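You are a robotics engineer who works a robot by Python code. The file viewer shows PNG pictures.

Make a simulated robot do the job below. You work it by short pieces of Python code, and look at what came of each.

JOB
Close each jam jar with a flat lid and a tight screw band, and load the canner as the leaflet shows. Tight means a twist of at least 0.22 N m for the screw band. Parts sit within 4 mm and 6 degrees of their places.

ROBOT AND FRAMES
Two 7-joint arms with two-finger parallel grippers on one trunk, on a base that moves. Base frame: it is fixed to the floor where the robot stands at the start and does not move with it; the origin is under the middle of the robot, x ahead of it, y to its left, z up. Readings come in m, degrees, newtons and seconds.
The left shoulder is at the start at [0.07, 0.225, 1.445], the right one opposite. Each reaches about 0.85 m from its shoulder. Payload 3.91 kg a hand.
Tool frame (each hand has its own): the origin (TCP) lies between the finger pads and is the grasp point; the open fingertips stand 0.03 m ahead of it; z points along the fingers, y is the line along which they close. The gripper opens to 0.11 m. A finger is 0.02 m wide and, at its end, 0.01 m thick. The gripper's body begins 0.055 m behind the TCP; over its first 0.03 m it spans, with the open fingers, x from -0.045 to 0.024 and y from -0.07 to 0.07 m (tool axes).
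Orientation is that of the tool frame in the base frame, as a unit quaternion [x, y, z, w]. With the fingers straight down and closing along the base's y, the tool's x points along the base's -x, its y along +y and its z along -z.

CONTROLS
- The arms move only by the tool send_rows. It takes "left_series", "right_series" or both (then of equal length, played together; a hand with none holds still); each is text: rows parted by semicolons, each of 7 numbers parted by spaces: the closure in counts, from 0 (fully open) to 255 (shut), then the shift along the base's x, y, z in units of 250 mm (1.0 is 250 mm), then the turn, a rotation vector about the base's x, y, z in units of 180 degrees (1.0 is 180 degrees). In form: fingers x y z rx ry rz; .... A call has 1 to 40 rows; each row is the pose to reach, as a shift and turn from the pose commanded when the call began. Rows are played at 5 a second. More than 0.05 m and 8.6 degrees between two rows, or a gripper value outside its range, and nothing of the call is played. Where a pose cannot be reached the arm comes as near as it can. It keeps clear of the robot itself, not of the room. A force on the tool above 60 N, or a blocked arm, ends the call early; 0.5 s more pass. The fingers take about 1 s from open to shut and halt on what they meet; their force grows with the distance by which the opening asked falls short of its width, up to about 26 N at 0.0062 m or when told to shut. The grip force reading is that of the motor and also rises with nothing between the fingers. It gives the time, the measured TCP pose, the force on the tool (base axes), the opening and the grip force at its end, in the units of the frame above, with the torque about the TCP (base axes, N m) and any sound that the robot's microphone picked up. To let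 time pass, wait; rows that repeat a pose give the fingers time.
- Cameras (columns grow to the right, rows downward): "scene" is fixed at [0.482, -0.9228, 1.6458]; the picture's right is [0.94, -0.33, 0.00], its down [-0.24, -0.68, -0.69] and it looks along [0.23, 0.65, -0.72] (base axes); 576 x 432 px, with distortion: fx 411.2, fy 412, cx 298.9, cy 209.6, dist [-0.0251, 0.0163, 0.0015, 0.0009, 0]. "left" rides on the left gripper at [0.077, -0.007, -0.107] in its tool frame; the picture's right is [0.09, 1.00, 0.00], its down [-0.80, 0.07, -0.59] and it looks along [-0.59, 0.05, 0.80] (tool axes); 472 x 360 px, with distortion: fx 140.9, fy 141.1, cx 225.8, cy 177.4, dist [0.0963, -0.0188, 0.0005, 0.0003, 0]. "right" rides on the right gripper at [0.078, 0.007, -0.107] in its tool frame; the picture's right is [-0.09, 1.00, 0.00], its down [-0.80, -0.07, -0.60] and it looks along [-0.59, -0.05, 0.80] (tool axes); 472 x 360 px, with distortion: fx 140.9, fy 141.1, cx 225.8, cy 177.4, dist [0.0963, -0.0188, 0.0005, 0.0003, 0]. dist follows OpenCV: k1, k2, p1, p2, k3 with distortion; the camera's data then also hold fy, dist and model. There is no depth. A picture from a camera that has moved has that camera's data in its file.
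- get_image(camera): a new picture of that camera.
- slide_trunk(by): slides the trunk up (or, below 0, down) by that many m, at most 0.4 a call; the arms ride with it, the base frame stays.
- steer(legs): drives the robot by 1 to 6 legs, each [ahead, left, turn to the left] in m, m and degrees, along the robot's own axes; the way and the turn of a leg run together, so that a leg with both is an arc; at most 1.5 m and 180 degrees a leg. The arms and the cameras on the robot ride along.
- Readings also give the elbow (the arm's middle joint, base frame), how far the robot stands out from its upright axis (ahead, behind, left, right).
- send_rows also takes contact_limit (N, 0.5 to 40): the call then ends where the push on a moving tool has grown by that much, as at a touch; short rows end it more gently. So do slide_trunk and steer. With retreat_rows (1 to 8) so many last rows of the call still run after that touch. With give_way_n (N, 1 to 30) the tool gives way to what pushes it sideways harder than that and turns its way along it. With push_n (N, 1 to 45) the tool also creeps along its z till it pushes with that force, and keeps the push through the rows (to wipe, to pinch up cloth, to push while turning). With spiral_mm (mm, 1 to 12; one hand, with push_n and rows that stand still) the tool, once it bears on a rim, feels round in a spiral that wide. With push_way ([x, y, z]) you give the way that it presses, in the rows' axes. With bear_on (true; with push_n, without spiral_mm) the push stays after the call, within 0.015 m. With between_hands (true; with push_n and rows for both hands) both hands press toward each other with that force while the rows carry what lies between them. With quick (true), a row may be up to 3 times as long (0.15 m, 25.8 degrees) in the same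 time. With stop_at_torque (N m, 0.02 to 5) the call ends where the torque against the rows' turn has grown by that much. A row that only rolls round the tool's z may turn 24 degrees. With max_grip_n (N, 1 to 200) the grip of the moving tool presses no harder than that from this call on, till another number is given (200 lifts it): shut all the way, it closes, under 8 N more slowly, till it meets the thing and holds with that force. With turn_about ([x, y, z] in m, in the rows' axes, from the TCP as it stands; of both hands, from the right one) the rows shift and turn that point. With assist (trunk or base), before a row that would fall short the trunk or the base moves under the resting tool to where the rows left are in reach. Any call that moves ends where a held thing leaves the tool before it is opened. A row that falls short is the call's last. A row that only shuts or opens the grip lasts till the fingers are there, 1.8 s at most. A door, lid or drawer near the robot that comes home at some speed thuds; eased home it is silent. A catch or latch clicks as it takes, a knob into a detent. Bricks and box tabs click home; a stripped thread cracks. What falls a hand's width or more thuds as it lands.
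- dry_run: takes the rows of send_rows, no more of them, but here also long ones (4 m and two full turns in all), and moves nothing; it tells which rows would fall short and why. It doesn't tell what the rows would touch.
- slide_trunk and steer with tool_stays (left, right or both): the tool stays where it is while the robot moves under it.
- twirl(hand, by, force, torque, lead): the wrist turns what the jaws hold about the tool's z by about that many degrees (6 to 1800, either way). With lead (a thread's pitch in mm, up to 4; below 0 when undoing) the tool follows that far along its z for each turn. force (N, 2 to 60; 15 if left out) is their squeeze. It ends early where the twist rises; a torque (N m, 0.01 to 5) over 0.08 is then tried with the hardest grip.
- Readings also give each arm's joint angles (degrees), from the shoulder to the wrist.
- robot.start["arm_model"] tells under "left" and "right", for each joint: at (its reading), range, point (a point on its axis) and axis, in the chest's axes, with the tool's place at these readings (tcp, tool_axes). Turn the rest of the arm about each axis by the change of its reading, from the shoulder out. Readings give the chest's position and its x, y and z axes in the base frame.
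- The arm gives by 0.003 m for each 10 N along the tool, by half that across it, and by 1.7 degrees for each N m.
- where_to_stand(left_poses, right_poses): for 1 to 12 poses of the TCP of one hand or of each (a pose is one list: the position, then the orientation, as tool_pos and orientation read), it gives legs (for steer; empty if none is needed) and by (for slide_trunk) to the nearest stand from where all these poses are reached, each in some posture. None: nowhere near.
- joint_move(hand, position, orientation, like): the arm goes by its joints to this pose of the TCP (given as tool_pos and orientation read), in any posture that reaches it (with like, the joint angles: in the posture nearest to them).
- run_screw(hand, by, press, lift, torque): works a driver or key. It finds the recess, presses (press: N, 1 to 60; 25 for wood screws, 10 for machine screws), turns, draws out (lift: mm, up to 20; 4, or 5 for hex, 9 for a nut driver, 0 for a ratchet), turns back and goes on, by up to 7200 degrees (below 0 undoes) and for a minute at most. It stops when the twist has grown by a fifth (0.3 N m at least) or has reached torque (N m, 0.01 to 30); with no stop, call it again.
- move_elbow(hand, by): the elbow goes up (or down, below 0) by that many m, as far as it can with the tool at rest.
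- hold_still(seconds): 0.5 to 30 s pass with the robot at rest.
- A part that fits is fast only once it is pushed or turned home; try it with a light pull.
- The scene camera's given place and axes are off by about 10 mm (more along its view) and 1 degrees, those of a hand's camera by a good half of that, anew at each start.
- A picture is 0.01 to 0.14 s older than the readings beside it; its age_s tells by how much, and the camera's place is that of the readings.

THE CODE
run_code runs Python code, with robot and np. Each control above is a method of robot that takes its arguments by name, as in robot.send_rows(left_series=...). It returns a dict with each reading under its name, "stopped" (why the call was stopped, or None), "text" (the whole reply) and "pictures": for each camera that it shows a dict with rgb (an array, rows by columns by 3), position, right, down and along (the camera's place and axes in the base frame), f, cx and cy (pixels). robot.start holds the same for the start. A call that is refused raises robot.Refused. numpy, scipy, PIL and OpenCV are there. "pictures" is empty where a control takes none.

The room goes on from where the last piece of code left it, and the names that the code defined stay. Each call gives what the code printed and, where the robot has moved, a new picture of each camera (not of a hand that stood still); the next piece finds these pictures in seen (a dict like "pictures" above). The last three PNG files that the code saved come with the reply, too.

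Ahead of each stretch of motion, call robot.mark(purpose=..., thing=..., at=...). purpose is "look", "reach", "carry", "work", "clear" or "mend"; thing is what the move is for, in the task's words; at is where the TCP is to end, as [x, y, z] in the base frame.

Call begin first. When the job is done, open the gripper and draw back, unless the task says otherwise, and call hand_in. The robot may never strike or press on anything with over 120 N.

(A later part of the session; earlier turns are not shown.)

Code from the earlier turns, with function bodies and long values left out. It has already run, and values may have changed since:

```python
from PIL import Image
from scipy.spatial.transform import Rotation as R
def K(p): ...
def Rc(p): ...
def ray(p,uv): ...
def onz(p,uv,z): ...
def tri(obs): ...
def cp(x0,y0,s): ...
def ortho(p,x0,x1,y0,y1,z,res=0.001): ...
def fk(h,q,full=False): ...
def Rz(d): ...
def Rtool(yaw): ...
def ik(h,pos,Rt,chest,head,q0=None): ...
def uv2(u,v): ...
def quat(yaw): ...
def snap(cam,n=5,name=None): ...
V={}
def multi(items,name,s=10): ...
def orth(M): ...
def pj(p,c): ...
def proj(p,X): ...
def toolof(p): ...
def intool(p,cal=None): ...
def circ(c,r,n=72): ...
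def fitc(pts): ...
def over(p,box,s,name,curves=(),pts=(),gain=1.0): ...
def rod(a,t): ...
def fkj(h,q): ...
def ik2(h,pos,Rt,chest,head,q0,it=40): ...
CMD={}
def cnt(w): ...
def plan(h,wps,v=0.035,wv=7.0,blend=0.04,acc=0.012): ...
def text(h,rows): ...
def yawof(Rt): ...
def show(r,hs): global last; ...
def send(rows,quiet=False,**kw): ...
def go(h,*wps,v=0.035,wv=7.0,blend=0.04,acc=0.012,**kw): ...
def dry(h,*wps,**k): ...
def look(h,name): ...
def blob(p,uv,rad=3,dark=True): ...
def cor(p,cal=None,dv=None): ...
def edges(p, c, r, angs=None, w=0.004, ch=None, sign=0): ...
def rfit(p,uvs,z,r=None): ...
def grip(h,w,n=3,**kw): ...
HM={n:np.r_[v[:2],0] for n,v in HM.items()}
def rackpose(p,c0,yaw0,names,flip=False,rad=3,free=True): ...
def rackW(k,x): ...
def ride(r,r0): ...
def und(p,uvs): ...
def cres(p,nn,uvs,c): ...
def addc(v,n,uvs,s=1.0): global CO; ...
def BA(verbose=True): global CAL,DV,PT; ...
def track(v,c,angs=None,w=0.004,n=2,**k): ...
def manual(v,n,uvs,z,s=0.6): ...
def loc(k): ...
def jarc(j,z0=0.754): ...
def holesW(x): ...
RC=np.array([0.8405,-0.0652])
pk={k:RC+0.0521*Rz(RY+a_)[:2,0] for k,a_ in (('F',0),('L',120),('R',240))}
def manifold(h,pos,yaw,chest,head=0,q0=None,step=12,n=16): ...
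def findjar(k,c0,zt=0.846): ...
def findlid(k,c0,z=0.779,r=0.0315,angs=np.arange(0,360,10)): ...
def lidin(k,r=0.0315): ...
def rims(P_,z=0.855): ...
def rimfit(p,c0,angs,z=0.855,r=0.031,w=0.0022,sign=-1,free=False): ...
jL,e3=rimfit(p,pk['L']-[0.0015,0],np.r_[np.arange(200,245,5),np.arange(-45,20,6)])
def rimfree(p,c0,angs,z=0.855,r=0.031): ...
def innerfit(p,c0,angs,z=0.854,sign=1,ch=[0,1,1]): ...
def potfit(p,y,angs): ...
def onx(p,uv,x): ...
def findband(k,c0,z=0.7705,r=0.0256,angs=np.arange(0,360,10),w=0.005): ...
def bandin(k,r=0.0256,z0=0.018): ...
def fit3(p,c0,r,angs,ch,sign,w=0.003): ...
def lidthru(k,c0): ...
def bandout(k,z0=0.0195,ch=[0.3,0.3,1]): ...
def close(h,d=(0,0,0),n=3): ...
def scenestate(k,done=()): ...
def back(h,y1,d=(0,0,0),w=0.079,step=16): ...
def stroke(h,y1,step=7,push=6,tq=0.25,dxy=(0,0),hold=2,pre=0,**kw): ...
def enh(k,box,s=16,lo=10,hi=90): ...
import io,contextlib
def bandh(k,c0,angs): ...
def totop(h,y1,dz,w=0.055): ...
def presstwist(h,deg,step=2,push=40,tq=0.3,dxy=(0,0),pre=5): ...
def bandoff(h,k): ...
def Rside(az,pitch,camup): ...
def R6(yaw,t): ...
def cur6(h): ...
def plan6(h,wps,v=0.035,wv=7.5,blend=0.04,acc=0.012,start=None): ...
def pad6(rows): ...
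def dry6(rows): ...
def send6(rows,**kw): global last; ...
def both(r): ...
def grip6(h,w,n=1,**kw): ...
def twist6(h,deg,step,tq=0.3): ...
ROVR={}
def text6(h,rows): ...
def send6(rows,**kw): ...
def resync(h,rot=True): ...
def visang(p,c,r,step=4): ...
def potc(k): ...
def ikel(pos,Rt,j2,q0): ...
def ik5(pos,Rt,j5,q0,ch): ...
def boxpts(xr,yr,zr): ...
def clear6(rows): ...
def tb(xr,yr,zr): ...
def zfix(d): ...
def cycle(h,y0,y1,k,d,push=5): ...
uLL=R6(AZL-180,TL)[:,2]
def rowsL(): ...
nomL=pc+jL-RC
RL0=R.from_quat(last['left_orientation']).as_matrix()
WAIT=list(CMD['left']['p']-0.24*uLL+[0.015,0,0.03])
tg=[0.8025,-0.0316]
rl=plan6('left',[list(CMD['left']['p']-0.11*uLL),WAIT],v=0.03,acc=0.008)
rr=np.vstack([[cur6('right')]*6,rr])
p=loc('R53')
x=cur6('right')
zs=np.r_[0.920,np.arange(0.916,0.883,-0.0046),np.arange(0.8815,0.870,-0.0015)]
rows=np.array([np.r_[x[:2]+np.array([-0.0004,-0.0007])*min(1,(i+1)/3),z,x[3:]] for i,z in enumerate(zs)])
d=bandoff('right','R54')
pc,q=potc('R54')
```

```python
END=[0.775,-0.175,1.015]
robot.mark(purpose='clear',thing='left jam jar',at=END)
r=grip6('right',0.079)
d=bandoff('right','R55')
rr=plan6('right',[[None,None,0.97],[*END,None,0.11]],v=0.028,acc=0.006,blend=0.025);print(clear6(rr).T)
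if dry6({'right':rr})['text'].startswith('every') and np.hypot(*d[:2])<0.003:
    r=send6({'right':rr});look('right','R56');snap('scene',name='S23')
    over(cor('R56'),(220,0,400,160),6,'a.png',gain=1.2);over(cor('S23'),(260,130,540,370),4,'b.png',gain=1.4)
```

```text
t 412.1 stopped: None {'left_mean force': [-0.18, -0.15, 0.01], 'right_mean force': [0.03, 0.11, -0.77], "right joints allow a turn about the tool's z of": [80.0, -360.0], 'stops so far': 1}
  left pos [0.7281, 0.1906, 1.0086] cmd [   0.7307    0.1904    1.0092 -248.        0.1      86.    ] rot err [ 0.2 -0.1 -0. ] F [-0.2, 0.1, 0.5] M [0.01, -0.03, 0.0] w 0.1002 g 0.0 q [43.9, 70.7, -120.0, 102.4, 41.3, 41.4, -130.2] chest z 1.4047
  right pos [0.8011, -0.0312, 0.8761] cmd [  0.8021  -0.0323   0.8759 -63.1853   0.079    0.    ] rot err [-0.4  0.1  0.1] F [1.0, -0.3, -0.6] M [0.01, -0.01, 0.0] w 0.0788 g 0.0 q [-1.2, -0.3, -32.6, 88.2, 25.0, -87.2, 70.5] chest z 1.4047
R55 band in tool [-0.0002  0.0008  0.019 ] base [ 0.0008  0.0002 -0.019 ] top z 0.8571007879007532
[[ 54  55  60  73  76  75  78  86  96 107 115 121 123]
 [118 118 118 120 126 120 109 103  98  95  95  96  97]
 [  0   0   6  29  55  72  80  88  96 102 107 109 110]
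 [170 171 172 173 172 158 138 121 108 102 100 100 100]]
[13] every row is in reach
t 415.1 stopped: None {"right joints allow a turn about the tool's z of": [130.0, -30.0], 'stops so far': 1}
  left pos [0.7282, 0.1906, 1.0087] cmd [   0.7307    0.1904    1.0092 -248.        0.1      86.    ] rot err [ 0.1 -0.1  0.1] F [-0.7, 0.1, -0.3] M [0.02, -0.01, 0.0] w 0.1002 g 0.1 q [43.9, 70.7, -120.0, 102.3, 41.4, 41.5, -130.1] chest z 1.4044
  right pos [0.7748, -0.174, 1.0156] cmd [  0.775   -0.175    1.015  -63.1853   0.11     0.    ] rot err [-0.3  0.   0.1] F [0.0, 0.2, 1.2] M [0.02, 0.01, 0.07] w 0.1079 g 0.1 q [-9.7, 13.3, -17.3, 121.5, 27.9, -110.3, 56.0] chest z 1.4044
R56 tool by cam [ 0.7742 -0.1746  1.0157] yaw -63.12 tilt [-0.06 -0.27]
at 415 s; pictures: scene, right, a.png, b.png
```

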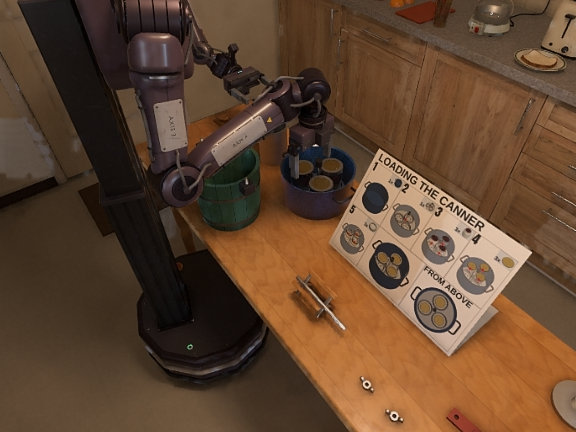

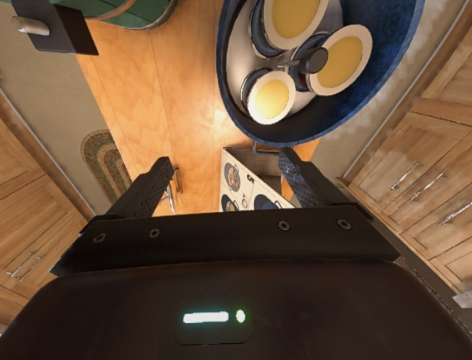

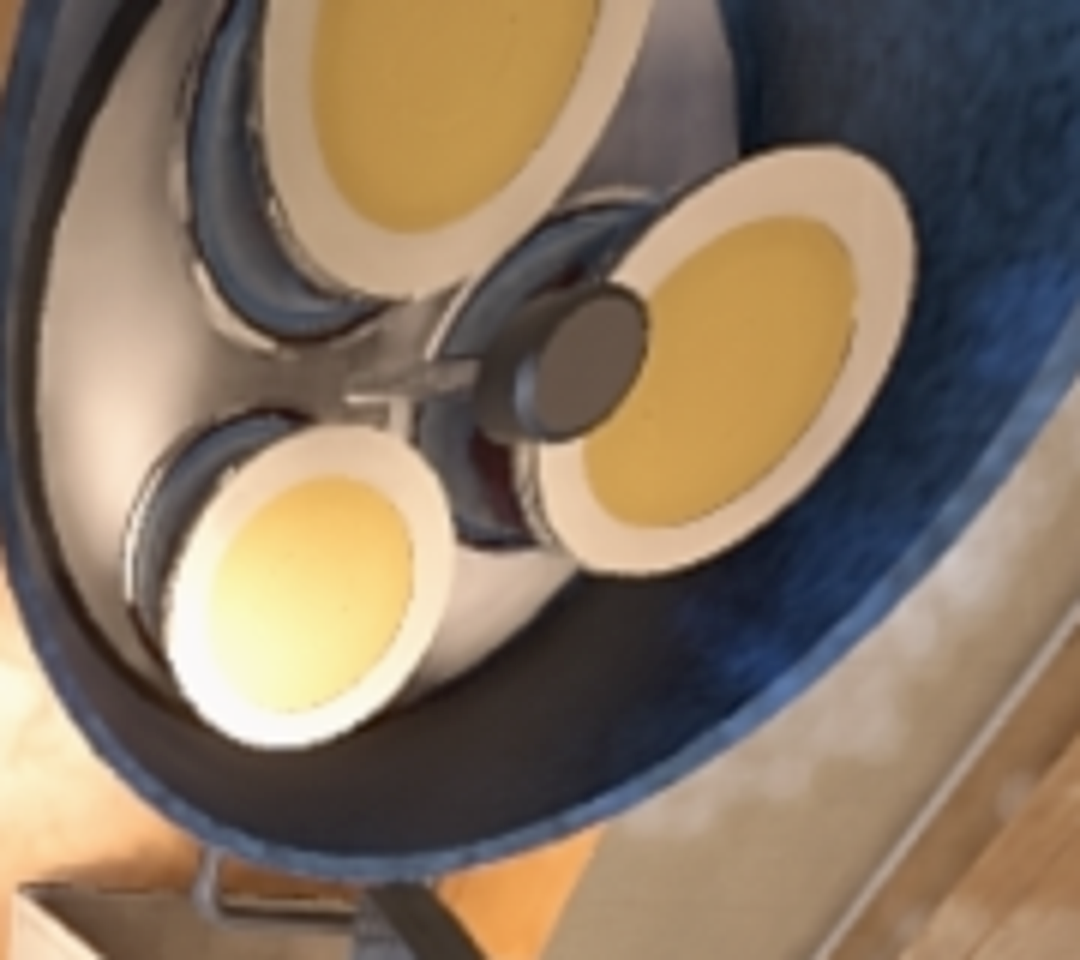

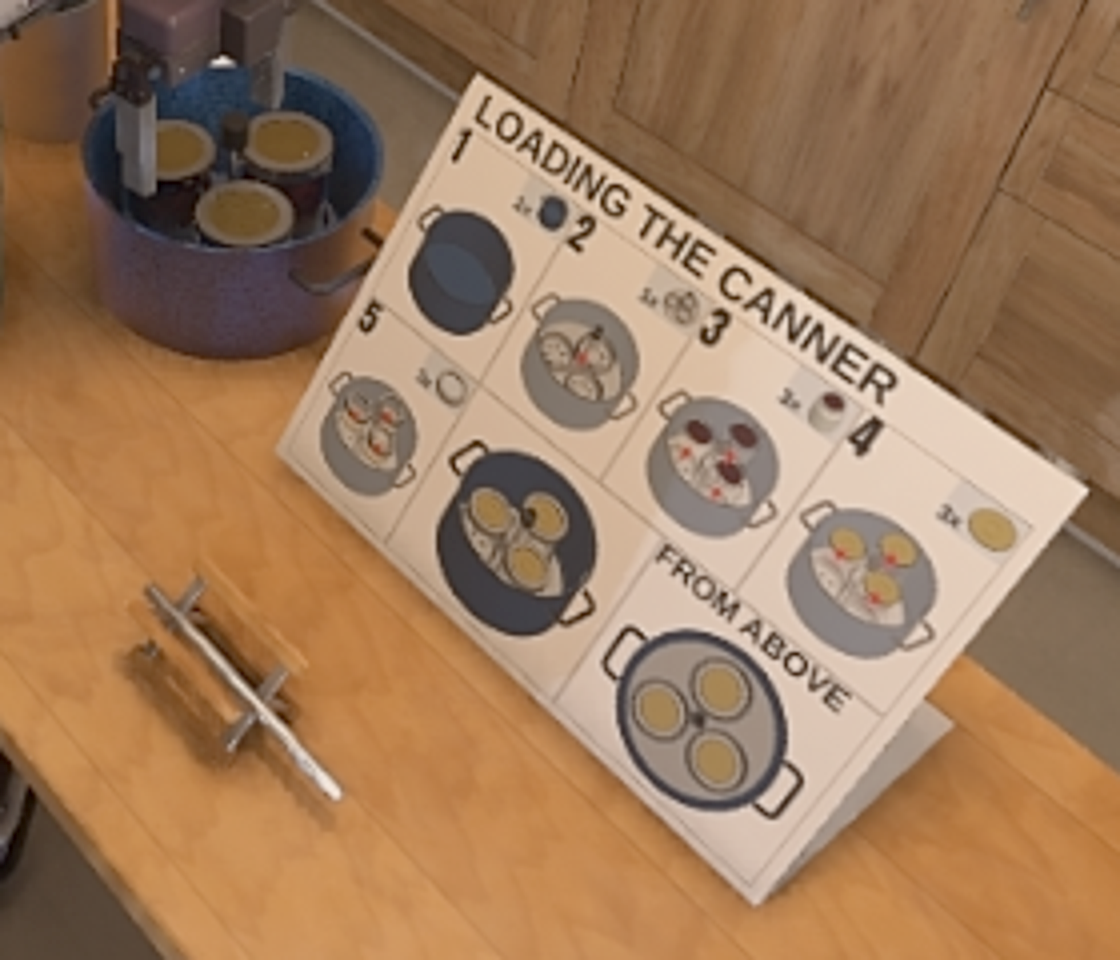

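```python
nom={n:0.0523*np.array([np.cos(np.radians(a)),np.sin(np.radians(a))]) for n,a in (('F',18),('L',138),('R',258))}
p=loc('R56')
with contextlib.redirect_stdout(io.StringIO()):
    pc,q=potc('R56');B={n:fit3(p,[*(pc+v),0.857],0.0355,visang(p,[*(pc+v),0.857],0.0355),[0.3,0.3,1],-1) for n,v in nom.items()}
print('pot',pc,q)
for n in nom: print(n,'off mm',((B[n][1][:2]-pc-nom[n])*1000).round(1),'z',B[n][0][2].round(4))
ps=cor('S23');e=edges(ps,[*RC,0.8745],0.112,np.r_[np.arange(-150,50,4)],0.005,ch=[1,0,-1],sign=1);pcs=rfit(ps,e,0.8745,0.112)[0][:2];print('scene pot',pcs)
over(ps,(270,135,370,225),9,'a.png',[circ([*pcs,0.8745],0.112)]+[circ([*(pcs+v),0.857],0.0355,36) for v in nom.values()],gain=1.4)
Image.fromarray(np.hstack([robot.start['pictures']['scene']['rgb'],V['S23']['rgb']]).astype(np.uint8)).resize((1728,648),Image.BICUBIC).save('b.png')
```

```text
pot [ 0.8405 -0.0665] [ 0.8403 -0.0663  0.8749]
F off mm [-0.1 -0.9] z 0.8544
L off mm [1.3 0.5] z 0.8527
R off mm [ 0.3 -0.2] z 0.8562
scene pot [ 0.84   -0.0669]
at 415 s; pictures: a.png, b.png
```

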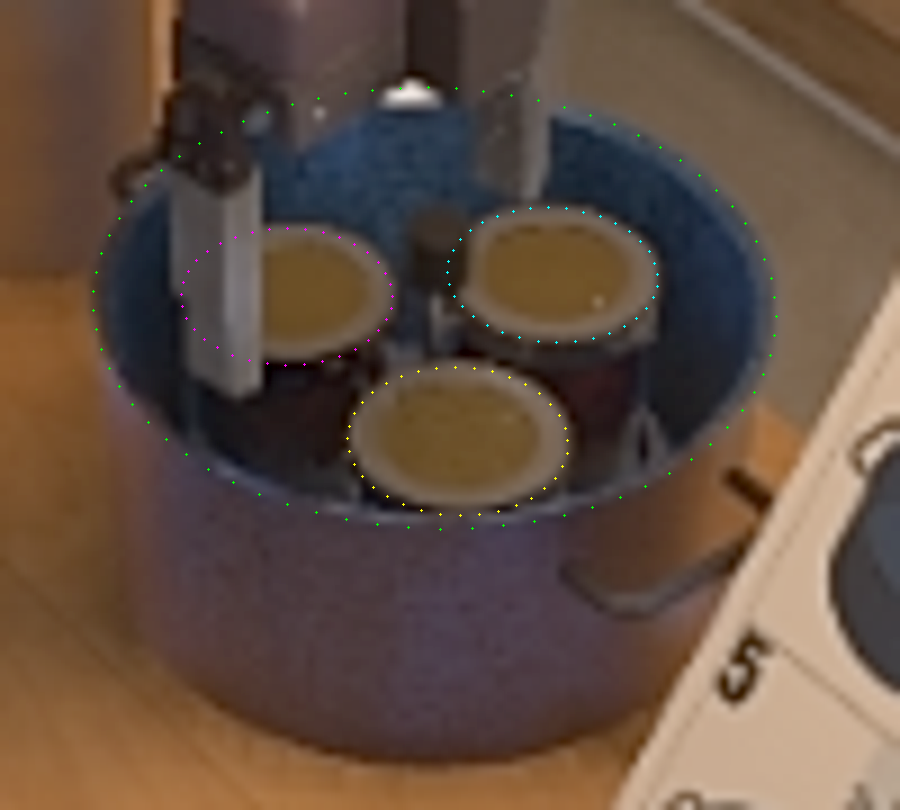

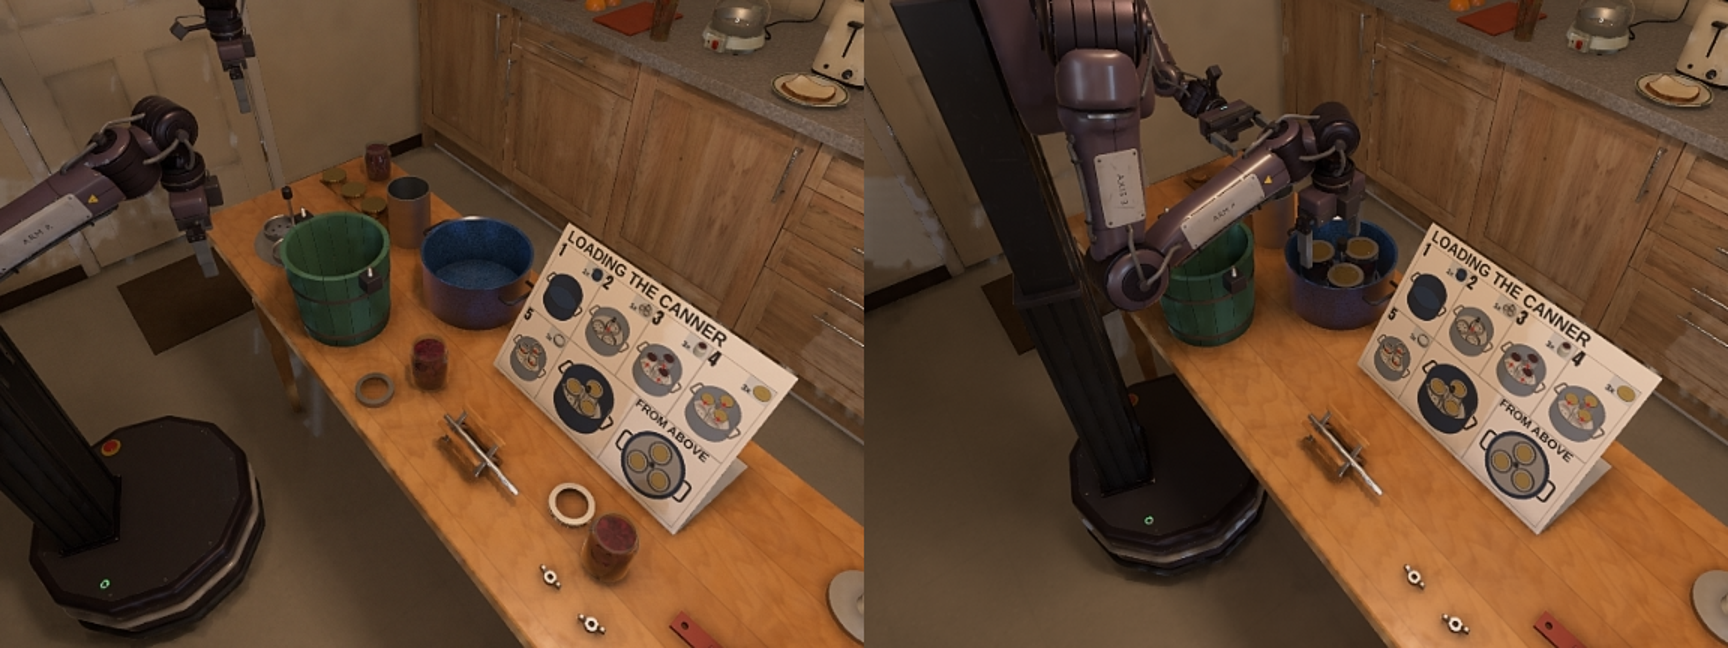

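Request:
hand_in()

```text
Handed in.
```

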